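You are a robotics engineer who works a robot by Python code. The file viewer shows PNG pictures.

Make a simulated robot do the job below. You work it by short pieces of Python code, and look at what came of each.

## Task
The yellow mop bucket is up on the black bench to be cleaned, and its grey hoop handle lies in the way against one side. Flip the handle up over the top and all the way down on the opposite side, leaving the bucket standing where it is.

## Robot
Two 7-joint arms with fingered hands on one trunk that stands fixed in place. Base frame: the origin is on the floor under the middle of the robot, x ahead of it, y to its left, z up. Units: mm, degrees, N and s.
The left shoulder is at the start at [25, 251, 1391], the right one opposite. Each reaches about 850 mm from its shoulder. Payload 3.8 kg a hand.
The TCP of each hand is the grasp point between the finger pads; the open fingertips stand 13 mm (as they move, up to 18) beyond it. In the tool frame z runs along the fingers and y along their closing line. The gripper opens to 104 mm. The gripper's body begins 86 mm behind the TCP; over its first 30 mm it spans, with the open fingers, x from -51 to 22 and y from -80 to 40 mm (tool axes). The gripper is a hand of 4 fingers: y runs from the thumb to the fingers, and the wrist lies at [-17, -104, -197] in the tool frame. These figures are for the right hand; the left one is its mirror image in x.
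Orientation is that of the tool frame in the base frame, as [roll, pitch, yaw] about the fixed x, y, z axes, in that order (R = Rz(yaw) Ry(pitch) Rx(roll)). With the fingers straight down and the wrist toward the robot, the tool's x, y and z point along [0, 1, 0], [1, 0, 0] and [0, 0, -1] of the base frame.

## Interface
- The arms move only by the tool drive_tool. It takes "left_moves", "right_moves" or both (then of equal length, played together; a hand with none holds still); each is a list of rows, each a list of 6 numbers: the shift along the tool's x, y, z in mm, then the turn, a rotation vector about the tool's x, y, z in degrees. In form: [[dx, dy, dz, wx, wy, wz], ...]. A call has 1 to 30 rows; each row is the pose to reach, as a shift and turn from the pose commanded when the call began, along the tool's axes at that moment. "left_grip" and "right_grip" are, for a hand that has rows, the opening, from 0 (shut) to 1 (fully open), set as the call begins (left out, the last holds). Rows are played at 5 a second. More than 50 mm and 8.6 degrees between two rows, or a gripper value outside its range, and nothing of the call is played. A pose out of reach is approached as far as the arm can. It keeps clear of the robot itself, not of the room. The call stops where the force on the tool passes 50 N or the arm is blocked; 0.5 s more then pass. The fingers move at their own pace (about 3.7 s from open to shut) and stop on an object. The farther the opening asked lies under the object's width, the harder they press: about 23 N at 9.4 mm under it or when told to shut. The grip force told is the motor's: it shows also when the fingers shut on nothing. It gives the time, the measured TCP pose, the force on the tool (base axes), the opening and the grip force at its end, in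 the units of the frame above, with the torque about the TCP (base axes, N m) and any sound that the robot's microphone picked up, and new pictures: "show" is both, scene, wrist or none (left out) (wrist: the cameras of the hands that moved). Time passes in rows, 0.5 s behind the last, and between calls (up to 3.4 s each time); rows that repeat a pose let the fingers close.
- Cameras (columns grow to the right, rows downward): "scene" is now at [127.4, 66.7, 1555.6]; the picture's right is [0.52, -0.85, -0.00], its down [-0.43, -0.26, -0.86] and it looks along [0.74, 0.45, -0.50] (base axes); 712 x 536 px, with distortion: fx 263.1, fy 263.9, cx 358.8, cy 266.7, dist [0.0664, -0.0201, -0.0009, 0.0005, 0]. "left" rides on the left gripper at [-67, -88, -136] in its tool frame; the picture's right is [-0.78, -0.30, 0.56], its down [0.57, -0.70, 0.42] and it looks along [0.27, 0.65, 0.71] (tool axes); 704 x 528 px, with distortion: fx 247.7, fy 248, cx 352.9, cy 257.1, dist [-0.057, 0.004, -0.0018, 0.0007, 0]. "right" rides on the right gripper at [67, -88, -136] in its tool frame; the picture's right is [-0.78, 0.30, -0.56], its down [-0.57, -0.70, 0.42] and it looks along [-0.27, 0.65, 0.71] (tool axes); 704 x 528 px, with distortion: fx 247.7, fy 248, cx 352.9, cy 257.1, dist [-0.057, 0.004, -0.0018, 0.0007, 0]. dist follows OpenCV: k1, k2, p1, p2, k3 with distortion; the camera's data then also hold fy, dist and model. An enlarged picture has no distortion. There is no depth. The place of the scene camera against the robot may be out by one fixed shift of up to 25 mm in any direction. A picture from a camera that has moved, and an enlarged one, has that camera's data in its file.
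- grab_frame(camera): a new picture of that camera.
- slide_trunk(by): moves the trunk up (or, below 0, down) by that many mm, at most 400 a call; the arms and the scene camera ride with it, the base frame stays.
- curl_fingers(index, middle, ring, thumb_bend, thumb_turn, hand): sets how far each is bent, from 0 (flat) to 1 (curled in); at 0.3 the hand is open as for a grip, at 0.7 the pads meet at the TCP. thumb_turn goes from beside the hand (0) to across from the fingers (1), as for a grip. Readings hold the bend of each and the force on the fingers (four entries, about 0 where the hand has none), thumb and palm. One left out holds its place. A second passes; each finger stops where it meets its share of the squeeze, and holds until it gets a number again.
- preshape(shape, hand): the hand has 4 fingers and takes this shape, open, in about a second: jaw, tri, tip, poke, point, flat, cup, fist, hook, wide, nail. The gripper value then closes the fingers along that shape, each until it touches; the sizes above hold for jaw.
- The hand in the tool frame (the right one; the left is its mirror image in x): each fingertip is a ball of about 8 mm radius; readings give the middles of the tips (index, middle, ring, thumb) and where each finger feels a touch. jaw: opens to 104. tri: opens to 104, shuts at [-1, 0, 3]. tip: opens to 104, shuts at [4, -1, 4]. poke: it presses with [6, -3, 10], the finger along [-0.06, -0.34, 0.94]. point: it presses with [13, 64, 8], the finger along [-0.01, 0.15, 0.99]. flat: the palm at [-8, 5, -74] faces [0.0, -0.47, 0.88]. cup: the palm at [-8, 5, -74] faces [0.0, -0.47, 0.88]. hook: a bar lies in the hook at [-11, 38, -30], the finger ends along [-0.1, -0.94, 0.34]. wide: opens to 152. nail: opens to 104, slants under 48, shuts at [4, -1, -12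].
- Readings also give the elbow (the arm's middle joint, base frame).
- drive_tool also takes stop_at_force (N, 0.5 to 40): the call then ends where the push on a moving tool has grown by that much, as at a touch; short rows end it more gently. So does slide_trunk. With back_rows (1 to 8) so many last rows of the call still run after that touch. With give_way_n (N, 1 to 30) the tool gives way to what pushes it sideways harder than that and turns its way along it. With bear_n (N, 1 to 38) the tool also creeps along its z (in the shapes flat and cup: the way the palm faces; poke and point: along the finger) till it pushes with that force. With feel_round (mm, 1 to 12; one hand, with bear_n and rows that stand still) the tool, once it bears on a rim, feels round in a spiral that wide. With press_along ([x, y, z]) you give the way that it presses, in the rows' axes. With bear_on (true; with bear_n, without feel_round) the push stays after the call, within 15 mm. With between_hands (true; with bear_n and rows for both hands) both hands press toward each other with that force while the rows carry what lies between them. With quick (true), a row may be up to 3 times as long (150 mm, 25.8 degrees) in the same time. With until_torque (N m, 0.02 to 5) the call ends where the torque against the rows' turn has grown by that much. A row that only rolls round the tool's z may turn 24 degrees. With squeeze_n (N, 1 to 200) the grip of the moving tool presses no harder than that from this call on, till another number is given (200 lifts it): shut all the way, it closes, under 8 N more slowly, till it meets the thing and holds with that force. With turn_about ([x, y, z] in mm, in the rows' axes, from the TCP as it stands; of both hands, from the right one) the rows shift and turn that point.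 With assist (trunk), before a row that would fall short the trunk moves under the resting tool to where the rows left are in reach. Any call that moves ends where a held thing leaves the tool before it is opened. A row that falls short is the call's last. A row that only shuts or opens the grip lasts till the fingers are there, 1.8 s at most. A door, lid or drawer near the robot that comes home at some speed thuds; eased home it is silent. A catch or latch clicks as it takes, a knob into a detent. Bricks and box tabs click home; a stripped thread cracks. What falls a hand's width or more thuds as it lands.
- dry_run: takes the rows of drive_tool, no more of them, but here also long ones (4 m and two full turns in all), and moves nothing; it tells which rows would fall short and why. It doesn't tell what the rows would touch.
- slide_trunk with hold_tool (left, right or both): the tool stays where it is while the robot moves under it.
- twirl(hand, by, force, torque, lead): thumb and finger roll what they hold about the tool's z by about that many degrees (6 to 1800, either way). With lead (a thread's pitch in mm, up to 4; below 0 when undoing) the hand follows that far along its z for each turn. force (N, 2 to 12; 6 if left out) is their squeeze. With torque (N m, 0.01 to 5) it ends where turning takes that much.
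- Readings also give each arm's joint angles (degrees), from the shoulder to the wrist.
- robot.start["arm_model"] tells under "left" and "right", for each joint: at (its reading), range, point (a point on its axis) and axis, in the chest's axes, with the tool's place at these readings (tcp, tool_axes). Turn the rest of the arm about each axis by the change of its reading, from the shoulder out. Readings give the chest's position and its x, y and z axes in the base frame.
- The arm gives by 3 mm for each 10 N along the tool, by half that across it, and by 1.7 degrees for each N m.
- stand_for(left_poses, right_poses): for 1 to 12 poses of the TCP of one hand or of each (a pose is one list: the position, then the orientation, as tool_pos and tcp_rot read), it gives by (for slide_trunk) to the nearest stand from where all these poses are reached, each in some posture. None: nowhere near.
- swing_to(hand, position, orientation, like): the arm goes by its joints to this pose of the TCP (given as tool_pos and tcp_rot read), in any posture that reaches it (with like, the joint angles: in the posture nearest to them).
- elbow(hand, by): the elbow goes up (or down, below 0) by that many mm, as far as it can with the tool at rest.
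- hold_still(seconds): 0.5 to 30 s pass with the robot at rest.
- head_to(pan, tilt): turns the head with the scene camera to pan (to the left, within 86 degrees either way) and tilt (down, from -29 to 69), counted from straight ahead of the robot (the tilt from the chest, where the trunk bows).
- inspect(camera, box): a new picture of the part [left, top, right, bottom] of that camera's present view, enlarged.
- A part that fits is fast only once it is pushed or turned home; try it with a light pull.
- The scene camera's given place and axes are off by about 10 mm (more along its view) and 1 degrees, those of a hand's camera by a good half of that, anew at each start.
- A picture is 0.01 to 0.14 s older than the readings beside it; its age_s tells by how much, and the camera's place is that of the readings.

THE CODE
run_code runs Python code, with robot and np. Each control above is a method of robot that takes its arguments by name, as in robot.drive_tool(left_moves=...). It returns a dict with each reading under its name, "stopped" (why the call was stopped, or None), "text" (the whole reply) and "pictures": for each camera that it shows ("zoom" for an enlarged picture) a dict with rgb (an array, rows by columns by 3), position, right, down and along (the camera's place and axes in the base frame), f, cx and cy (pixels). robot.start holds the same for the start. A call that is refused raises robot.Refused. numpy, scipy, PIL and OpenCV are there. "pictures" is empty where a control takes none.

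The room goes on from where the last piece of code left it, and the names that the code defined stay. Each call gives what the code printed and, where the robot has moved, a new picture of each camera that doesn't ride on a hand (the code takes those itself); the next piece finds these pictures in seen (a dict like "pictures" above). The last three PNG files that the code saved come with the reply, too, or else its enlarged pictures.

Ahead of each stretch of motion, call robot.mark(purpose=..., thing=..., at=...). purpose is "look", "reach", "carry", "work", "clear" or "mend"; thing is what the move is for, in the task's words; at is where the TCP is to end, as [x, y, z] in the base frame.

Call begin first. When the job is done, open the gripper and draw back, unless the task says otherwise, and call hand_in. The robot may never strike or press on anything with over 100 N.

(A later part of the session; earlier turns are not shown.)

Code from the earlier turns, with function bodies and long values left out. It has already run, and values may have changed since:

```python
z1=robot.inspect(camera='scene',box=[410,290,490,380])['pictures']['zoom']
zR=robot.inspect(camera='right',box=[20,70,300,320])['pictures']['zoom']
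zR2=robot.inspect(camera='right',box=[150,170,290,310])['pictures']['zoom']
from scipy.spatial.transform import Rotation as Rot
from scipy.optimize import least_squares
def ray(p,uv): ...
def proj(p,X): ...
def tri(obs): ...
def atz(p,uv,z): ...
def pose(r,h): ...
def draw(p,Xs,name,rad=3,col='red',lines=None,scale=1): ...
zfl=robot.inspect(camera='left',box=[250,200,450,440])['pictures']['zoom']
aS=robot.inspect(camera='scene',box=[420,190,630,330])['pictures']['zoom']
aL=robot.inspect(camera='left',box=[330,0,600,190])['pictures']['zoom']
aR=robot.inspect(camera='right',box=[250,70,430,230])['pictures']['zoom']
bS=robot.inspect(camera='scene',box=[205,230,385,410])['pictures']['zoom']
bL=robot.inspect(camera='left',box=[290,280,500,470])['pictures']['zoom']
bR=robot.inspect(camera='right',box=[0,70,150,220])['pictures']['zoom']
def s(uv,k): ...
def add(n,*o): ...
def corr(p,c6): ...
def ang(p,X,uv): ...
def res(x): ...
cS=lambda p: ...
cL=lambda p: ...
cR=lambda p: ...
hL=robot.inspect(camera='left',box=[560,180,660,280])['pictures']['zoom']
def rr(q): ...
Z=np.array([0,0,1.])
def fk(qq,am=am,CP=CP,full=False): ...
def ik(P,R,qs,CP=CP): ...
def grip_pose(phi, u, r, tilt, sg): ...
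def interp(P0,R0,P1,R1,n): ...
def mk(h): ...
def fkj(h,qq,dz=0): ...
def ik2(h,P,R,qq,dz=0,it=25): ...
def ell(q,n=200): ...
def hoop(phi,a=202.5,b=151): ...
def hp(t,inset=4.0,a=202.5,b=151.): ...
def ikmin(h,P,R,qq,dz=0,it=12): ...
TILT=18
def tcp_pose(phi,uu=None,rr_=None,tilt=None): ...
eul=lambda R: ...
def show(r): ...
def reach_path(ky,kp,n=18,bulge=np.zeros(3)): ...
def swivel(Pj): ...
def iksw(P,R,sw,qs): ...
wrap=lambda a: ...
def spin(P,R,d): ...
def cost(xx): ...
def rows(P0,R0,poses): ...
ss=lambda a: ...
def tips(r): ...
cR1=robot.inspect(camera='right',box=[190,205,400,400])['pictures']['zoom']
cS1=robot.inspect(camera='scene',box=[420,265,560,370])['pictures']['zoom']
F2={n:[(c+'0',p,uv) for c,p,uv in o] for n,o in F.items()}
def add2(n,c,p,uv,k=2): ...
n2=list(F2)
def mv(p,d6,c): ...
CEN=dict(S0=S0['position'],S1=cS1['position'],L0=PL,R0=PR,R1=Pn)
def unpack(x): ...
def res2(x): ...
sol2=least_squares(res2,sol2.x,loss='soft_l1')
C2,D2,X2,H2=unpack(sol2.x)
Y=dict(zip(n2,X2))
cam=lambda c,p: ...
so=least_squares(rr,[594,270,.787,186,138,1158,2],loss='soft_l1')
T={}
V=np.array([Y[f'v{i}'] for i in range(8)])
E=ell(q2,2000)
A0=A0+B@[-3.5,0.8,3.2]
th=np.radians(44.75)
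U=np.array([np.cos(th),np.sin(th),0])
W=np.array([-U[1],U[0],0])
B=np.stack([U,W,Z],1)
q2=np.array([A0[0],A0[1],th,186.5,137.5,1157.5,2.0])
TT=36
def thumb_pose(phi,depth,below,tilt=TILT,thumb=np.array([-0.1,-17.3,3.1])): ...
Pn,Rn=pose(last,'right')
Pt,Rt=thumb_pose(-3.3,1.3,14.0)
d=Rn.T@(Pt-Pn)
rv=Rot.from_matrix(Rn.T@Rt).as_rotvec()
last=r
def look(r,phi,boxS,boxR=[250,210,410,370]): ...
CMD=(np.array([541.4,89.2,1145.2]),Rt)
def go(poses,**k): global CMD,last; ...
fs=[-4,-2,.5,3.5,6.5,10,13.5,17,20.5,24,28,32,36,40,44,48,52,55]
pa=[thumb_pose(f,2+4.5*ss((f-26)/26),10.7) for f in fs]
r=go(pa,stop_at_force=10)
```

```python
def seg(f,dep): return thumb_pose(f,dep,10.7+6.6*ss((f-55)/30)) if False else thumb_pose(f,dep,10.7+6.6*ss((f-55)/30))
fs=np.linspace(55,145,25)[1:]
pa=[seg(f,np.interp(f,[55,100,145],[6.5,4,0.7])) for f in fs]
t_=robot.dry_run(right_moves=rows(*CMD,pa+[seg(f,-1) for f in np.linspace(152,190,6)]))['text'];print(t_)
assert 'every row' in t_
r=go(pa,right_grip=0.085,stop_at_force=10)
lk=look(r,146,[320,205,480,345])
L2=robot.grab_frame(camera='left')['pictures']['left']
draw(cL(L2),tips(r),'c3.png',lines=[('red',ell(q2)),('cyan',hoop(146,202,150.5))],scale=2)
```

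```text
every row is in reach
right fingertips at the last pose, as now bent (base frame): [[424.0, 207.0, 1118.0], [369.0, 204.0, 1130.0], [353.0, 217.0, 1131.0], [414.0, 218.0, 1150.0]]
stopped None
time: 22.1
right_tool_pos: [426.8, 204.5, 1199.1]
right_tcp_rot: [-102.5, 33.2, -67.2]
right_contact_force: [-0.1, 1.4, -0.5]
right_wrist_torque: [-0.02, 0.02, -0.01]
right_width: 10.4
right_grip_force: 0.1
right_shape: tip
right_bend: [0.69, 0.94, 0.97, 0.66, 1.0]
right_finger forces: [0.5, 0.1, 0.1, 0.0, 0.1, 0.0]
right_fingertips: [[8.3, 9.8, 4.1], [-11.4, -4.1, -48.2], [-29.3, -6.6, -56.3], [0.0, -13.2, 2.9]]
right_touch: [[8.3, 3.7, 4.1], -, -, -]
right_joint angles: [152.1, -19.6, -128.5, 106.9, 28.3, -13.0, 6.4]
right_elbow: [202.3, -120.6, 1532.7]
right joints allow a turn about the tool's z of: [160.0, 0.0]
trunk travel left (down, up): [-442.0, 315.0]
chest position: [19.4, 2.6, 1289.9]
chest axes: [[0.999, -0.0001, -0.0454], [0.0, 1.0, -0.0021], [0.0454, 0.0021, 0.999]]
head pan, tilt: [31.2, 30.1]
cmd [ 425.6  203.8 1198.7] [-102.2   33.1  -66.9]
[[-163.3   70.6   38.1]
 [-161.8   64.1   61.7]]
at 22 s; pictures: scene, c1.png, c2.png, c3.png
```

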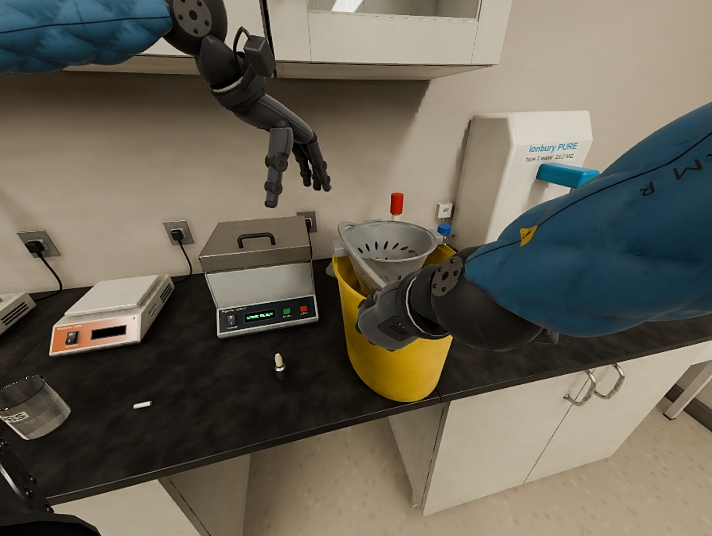

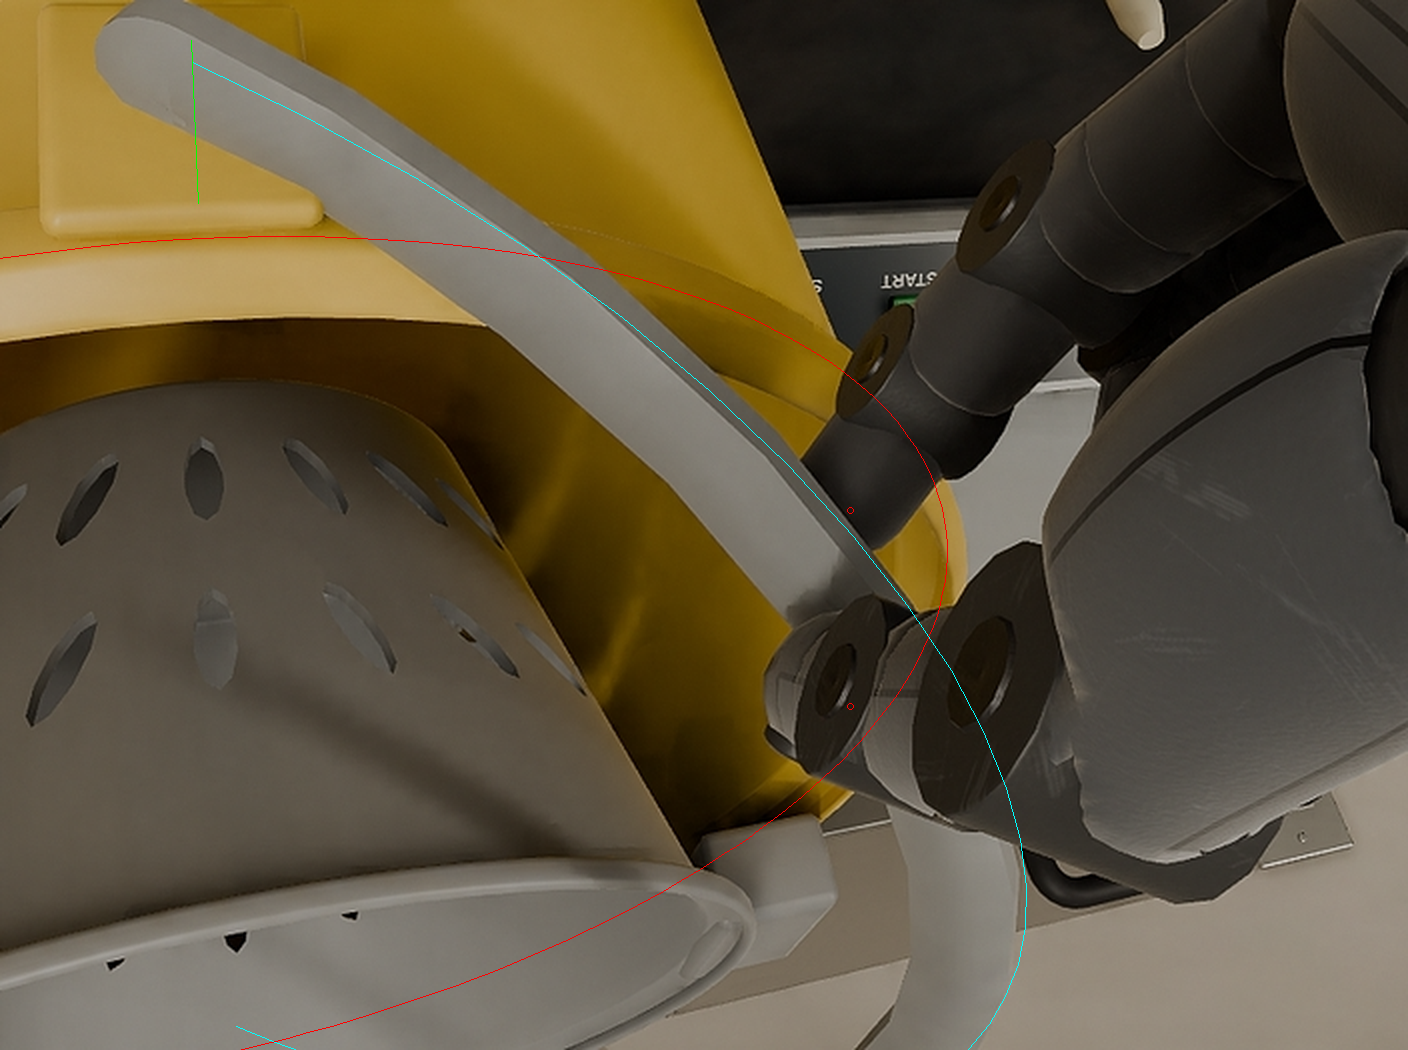

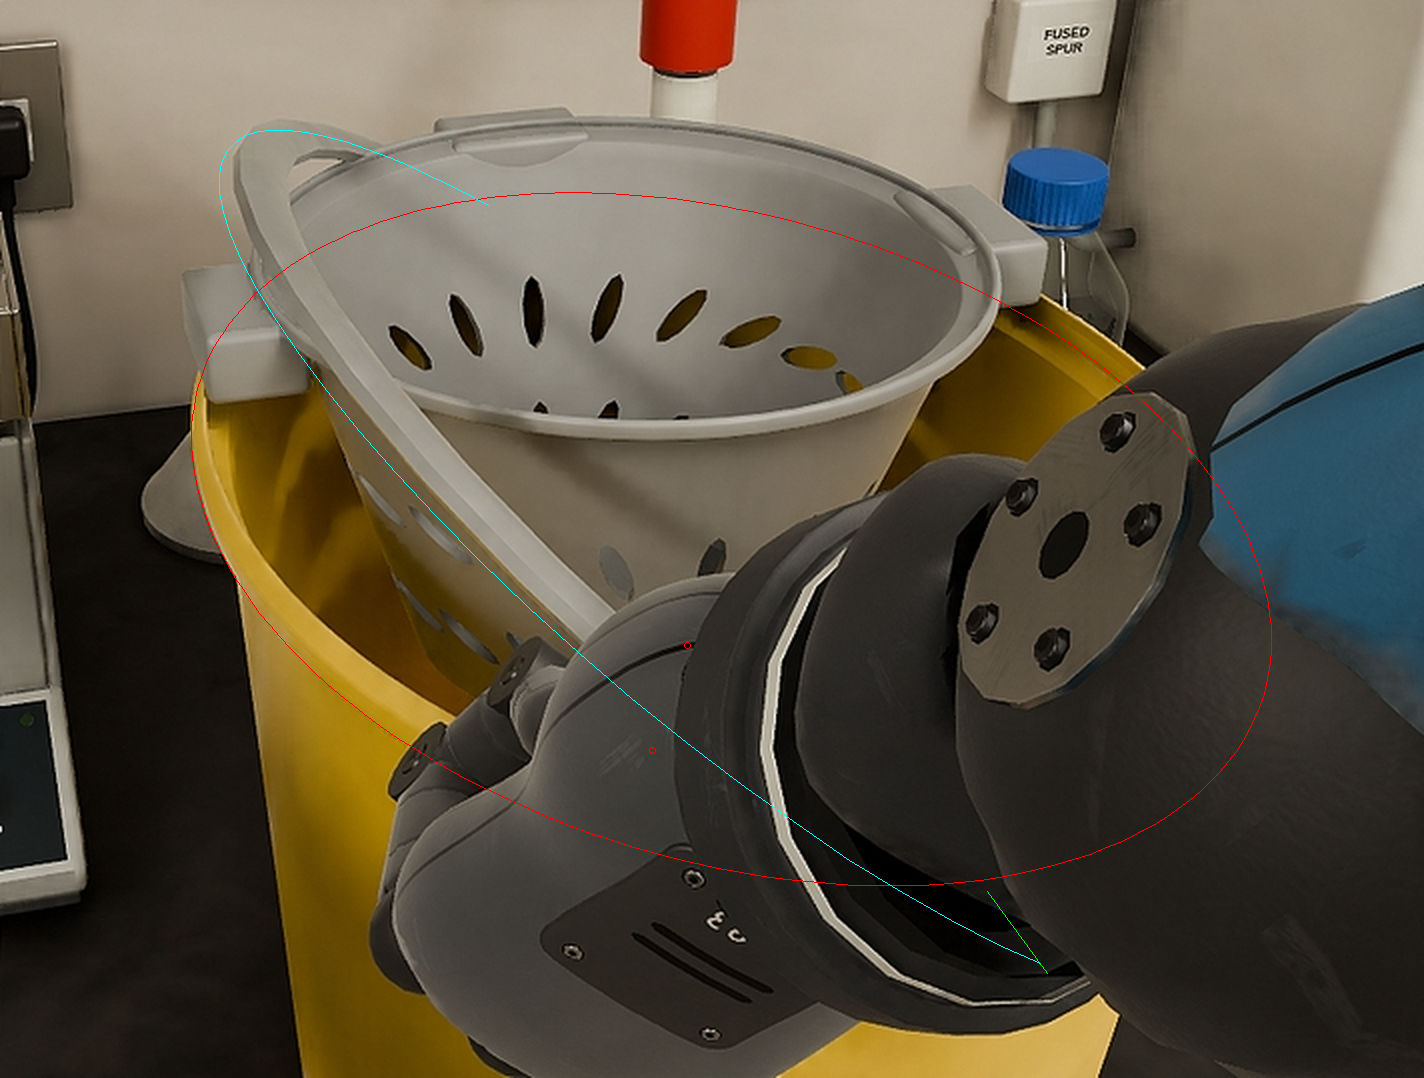

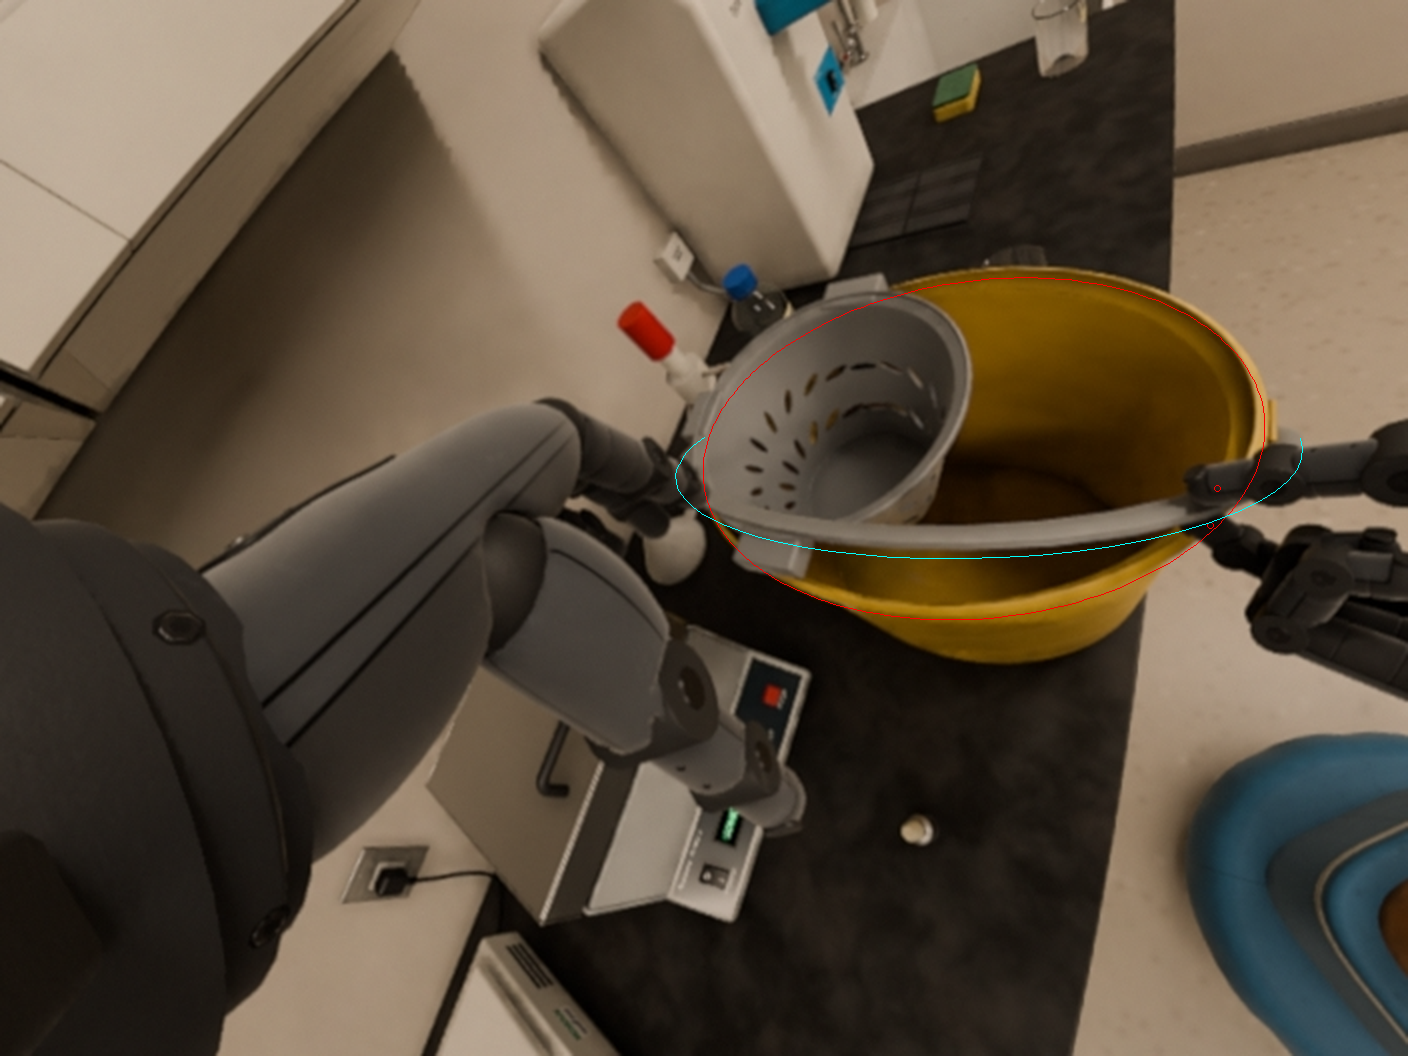

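```python
def recam(p,r,pc):
    P,R=pose(r,'right');M=pc[1]@R.T;q_=dict(p);q_['position']=pc[0]+M@(p['position']-P)
    for k in('right','down','along'): q_[k]=M@p[k]
    return q_
a=recam(cR(lk[0]),last,CMD)
obs=[(Y['padL'],(318,210)),(Y['padR'],(50,219)),(Y['padBL'],(295,6)),(Y['padBL']+Y['padR']-Y['padL'],(44,5))]
so=least_squares(lambda d:np.concatenate([(proj(a,X+d)[0]-s(uv,2))/2 for X,uv in obs]+[d/3]),np.zeros(3));dd=so.x;print(dd@B,so.fun)
Pm,Rm_=pose(last,'right');print(Rm_.T@(lk[0]['position']-Pm))
ft=np.array(last['right_fingertips'])
E=ell(q2,4000)
for f in (150,155,160,165,170,180,190):
    P,R=seg(f,-1.5);X=P+R@ft[0]-dd;print(f,(X-A0)@B,np.linalg.norm((E-X)[:,:2],axis=1).min().round(1))
draw(a,[X+dd for X,_ in obs],'c1.png',lines=[('red',ell(q2)+dd),('cyan',hoop(144,202,150.5)+dd)],scale=2)
```

```text
[-3.1 -1.1 -5.1] [ 0.5  0.9  0.4 -0.1 -0.8  0.6 -0.1 -1.  -0.5 -1.  -1.7]
[  68.3  -87.8 -137.3]
150 [-163.1   76.4   37.2] 6.0
155 [-163.1   78.9   30.5] 7.6
160 [-163.1   80.8   23.6] 8.9
165 [-163.1   82.1   16.6] 9.8
170 [-163.1   82.8    9.5] 10.2
180 [-163.1   82.3   -4.7] 9.9
190 [-163.1   79.4  -18.7] 8.0
at 22 s; pictures: c1.png
```

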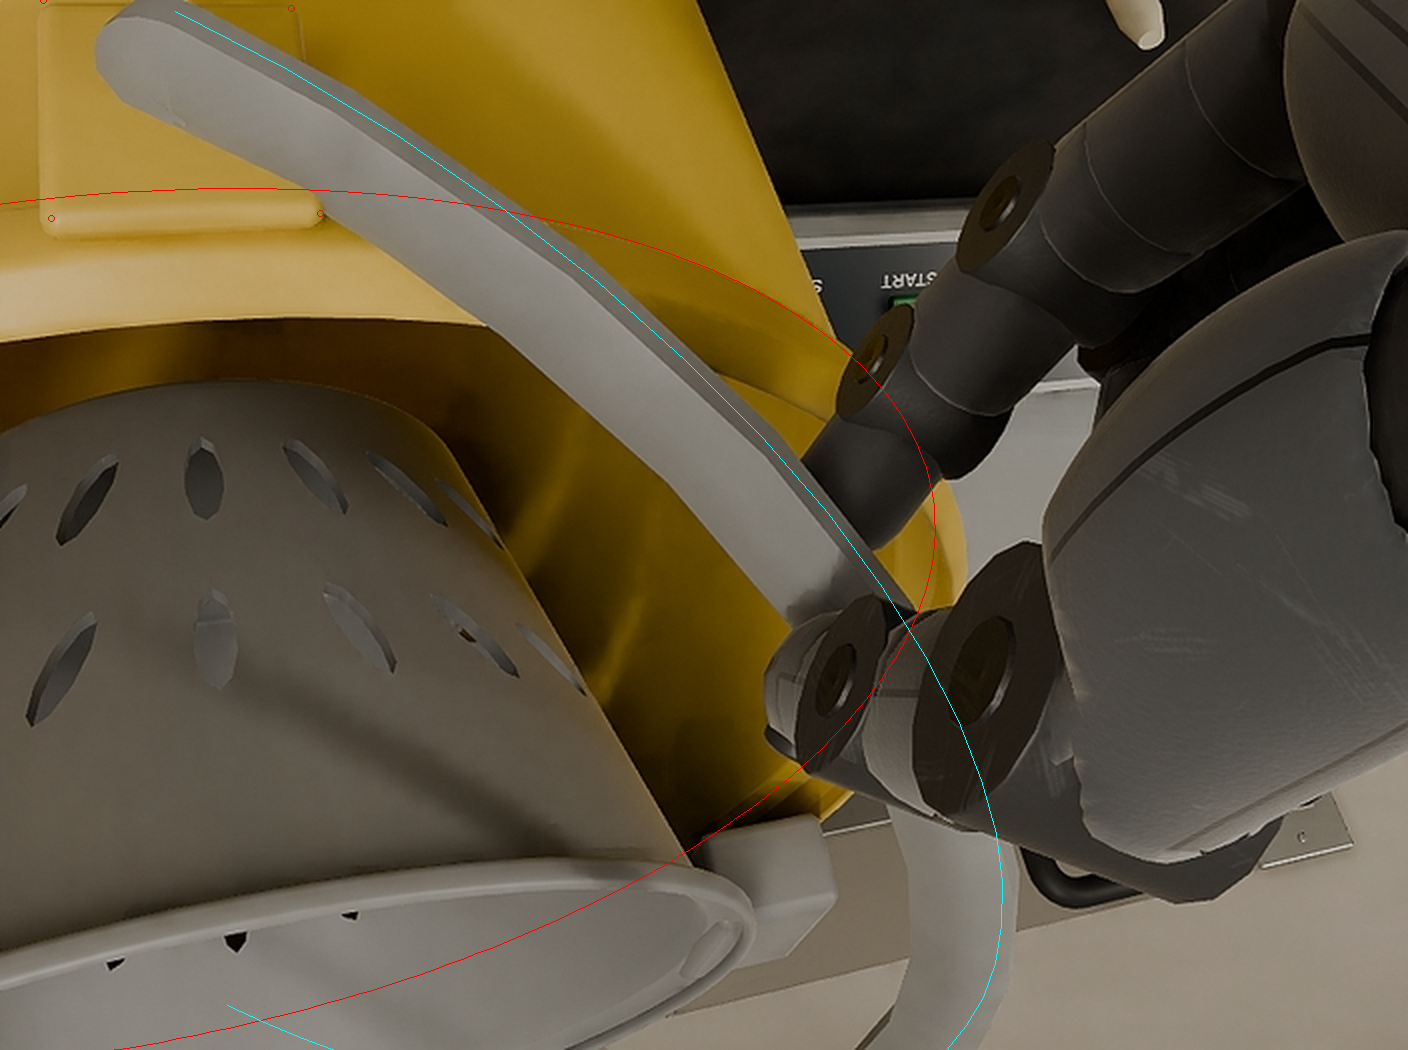

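```python
fs=[147,149.5,152,155,158,161,164,167,170,173,176,179,181.5,183.5,185.5,186.5]
pa=[seg(f,np.interp(f,[145,155],[0.7,-4.3])) for f in fs]
t_=robot.dry_run(right_moves=rows(*CMD,pa))['text'];print(t_)
assert 'every row' in t_
r=go(pa,stop_at_force=8)
lk=look(r,183.3,[310,215,470,355],[230,190,420,380])
L2=robot.inspect(camera='left',box=[340,130,704,400])['pictures']['zoom']
draw(cL(L2),tips(r),'c3.png',lines=[('red',ell(q2)),('cyan',hoop(183.3,202,150.5))],scale=2)
```

```text
every row is in reach
right fingertips at the last pose, as now bent (base frame): [[419.0, 209.0, 1128.0], [363.0, 204.0, 1138.0], [347.0, 217.0, 1139.0], [413.0, 217.0, 1150.0]]
stopped stopped in row 1 (right hand): the held thing left the tool; the commanded pose is now the measured one
time: 22.6
right_tool_pos: [423.9, 204.7, 1195.5]
right_tcp_rot: [-101.4, 31.3, -66.5]
right_contact_force: [-0.3, 0.1, 0.3]
right_wrist_torque: [0.03, 0.02, 0.03]
right_width: 9.2
right_grip_force: 0.0
right_shape: tip
right_bend: [0.65, 0.93, 0.95, 0.66, 1.0]
right_finger forces: [0.7, 0.0, 0.0, 0.0, 0.0, 0.1]
right_fingertips: [[7.7, 13.4, 5.4], [-10.6, -4.3, -45.3], [-29.2, -7.0, -54.3], [0.0, -13.2, 2.9]]
right_touch: [[7.7, 5.9, 5.4], -, -, -]
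right_joint angles: [153.5, -21.3, -128.7, 107.1, 28.7, -13.7, 6.4]
right_elbow: [194.0, -110.3, 1537.9]
right joints allow a turn about the tool's z of: [160.0, 0.0]
trunk travel left (down, up): [-441.0, 315.0]
chest position: [19.1, 2.6, 1289.9]
chest axes: [[0.999, -0.0001, -0.0452], [0.0, 1.0, -0.0021], [0.0452, 0.0021, 0.999]]
head pan, tilt: [31.2, 30.1]
stopped in row 1 (right hand): the held thing left the tool; the commanded pose is now the measured one
cmd [ 423.9  204.7 1195.5] [-101.4   31.3  -66.5]
[[-163.7   74.4   31.7]
 [-163.7   66.7   58.4]]
at 23 s; pictures: scene, c1.png, c2.png, c3.png
```

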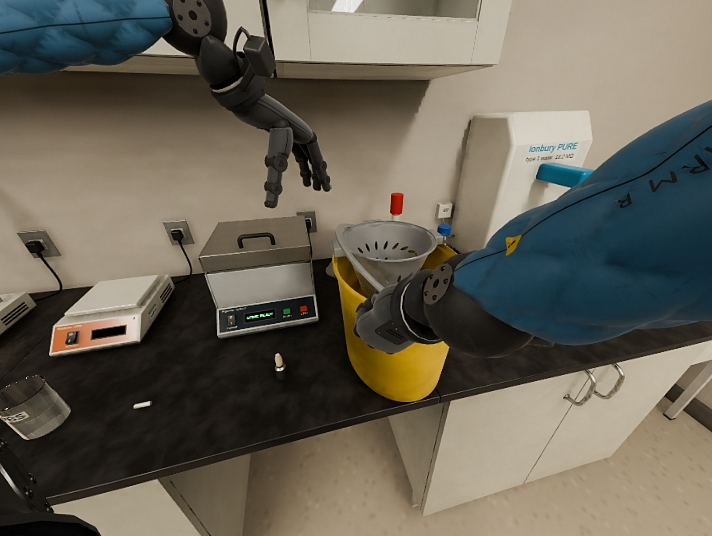

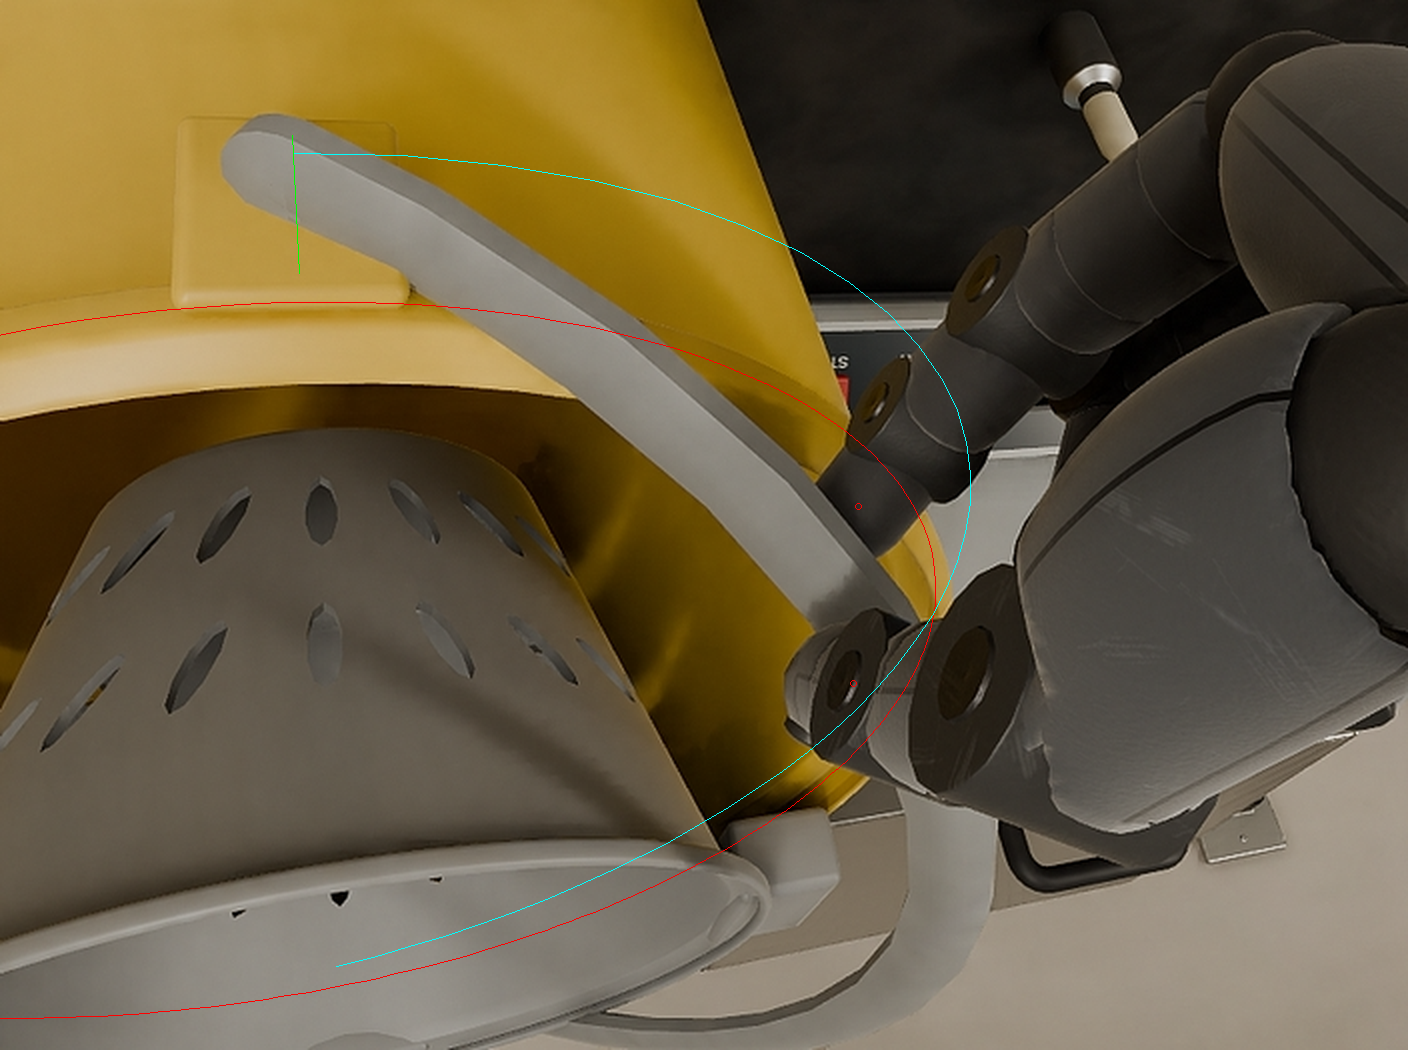

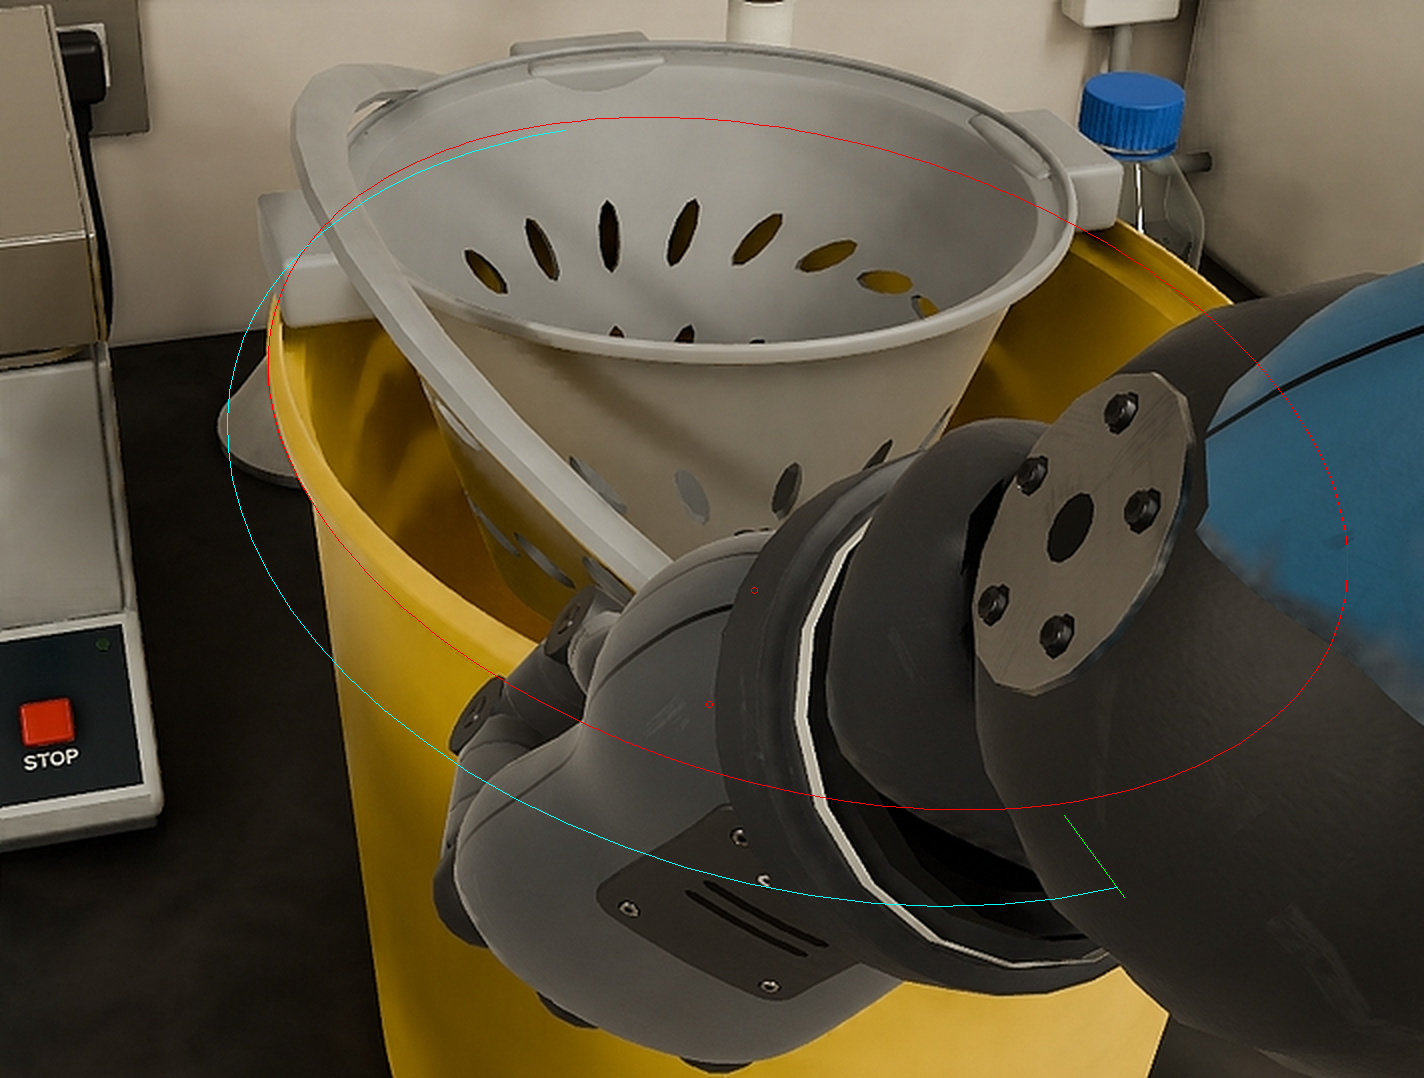

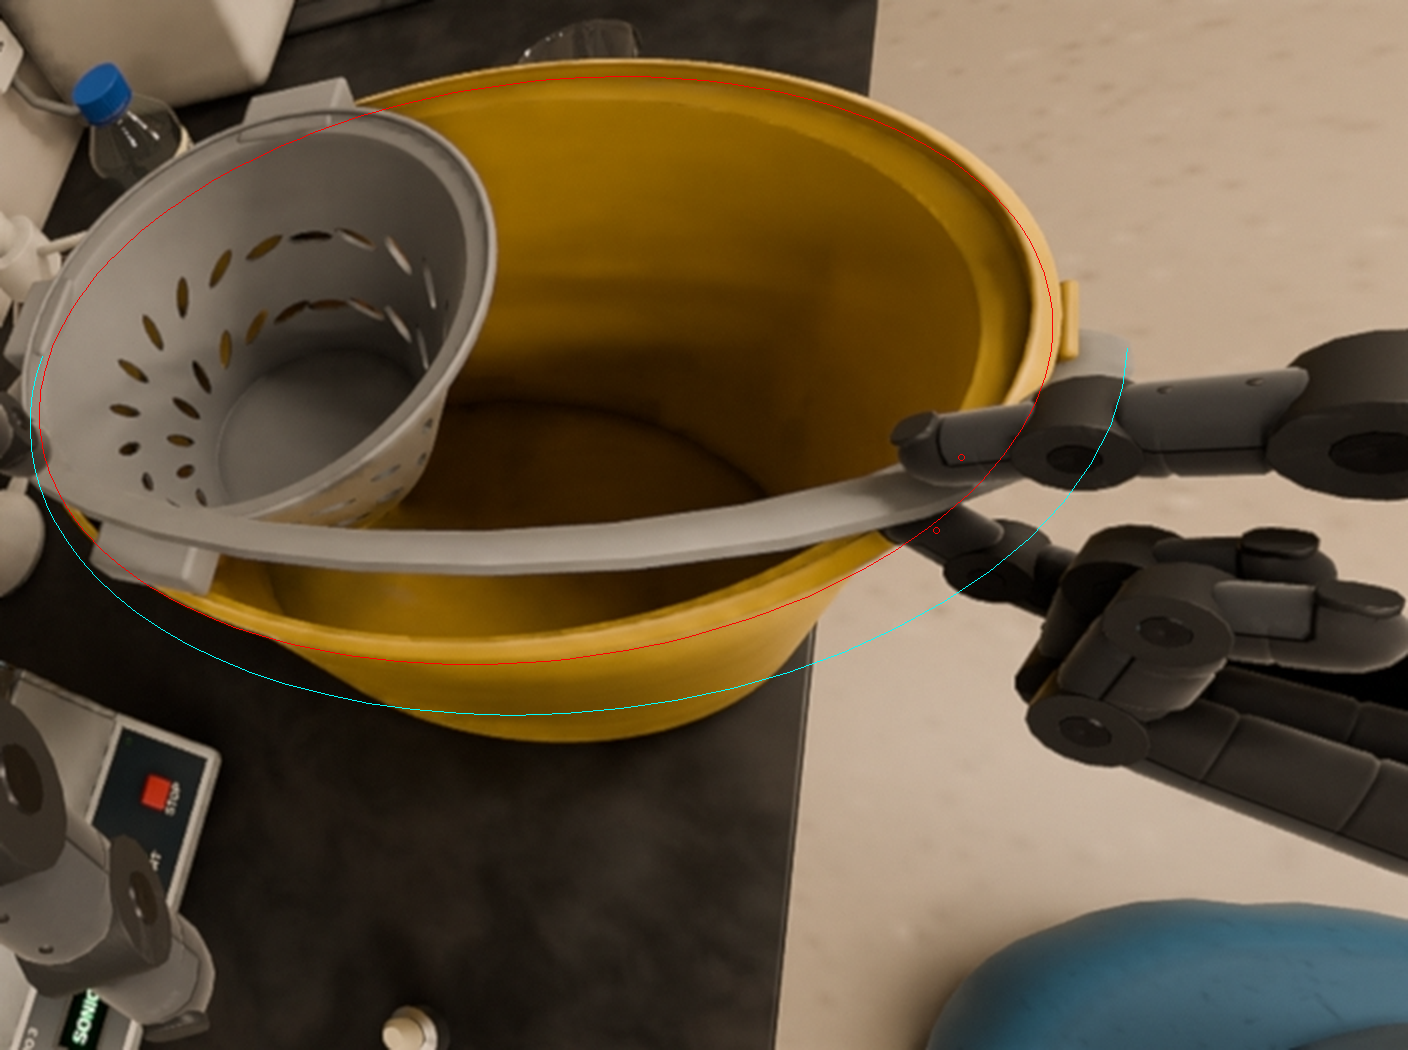

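```python
ix=np.array([7.7,13.4,5.4]);d0=B@[-2,0.3,-1]
def ipose(f,dep):
    uu,rr_,_=hp(34,dep,202,150.5);P,R=grip_pose(f,uu,rr_,TILT,1);return P+d0+13.4*R[:,1]-R@ix,R
print(CMD[0],ipose(147,7)[0],eul(ipose(147,7)[1]))
fs=[148,149.5,151.5,154,157,160,163,166,169,172,175,178,180.5,182.5,184,185]
pa=[ipose(f,np.interp(f,[147,151.5,157,165],[6.5,1.5,0.8,1.3])) for f in fs]
for f,(P,R) in zip(fs,pa): X=P+R@ix-d0;print(f,(X-A0)@B,np.linalg.norm((E-X)[:,:2],axis=1).min().round(1))
t_=robot.dry_run(right_moves=rows(*CMD,pa))['text'];print(t_)
assert 'every row' in t_
r=go(pa,stop_at_force=8)
lk=look(r,183.3,[310,215,470,355],[230,190,420,380])
L2=robot.inspect(camera='left',box=[340,130,704,400])['pictures']['zoom']
draw(cL(L2),tips(r),'c3.png',lines=[('red',ell(q2)),('cyan',hoop(183.3,202,150.5))],scale=2)
```

```text
[ 423.9  204.7 1195.5] [ 423.6  204.2 1194.9] [-101.34727908028164, 31.197018847691773, -66.4274796649916]
148 [-163.5   75.4   31.3] 5.7
149.5 [-164.7   77.2   29.9] 7.8
151.5 [-166.4   79.5   27.9] 10.5
154 [-166.6   80.8   24.5] 11.6
157 [-166.9   82.2   20.3] 12.7
160 [-166.7   83.    16. ] 13.1
163 [-166.6   83.6   11.6] 13.4
166 [-166.5   84.1    7.1] 13.6
169 [-166.5   84.3    2.7] 13.8
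172 [-166.5   84.3   -1.7] 13.8
175 [-166.5   84.1   -6.1] 13.7
178 [-166.5   83.7  -10.5] 13.4
180.5 [-166.5   83.2  -14.1] 13.0
182.5 [-166.5   82.6  -17. ] 12.7
184 [-166.5   82.1  -19.2] 12.4
185 [-166.5   81.8  -20.6] 12.1
every row is in reach
right fingertips at the last pose, as now bent (base frame): [[418.0, 208.0, 1127.0], [363.0, 203.0, 1141.0], [347.0, 217.0, 1143.0], [411.0, 216.0, 1153.0]]
stopped None
time: 26.3
right_tool_pos: [408.1, 214.2, 1140.0]
right_tcp_rot: [-88.5, -4.8, -63.4]
right_contact_force: [-0.1, -0.5, 0.0]
right_wrist_torque: [-0.03, -0.02, 0.0]
right_width: 10.3
right_grip_force: 0.1
right_shape: tip
right_bend: [0.67, 0.93, 0.95, 0.66, 1.0]
right_finger forces: [0.0, 0.1, 0.1, 0.0, 0.0, 0.1]
right_fingertips: [[8.1, 10.9, 4.2], [-10.6, -4.3, -45.3], [-29.2, -7.0, -54.3], [0.0, -13.2, 2.9]]
right_joint angles: [115.8, -23.4, -111.2, 101.9, 49.5, -73.6, -66.7]
right_elbow: [299.5, -96.8, 1391.4]
right joints allow a turn about the tool's z of: [130.0, -20.0]
trunk travel left (down, up): [-441.0, 315.0]
chest position: [19.7, 2.6, 1289.6]
chest axes: [[0.999, -0.0001, -0.0458], [0.0, 1.0, -0.0021], [0.0458, 0.0021, 0.9989]]
head pan, tilt: [31.2, 30.1]
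cmd [ 408.1  213.8 1138.7] [-88.5  -4.8 -63.3]
[[-169.5   82.6  -17.8]
 [-168.2   92.8    5.5]]
at 26 s; pictures: scene, c1.png, c2.png, c3.png
```

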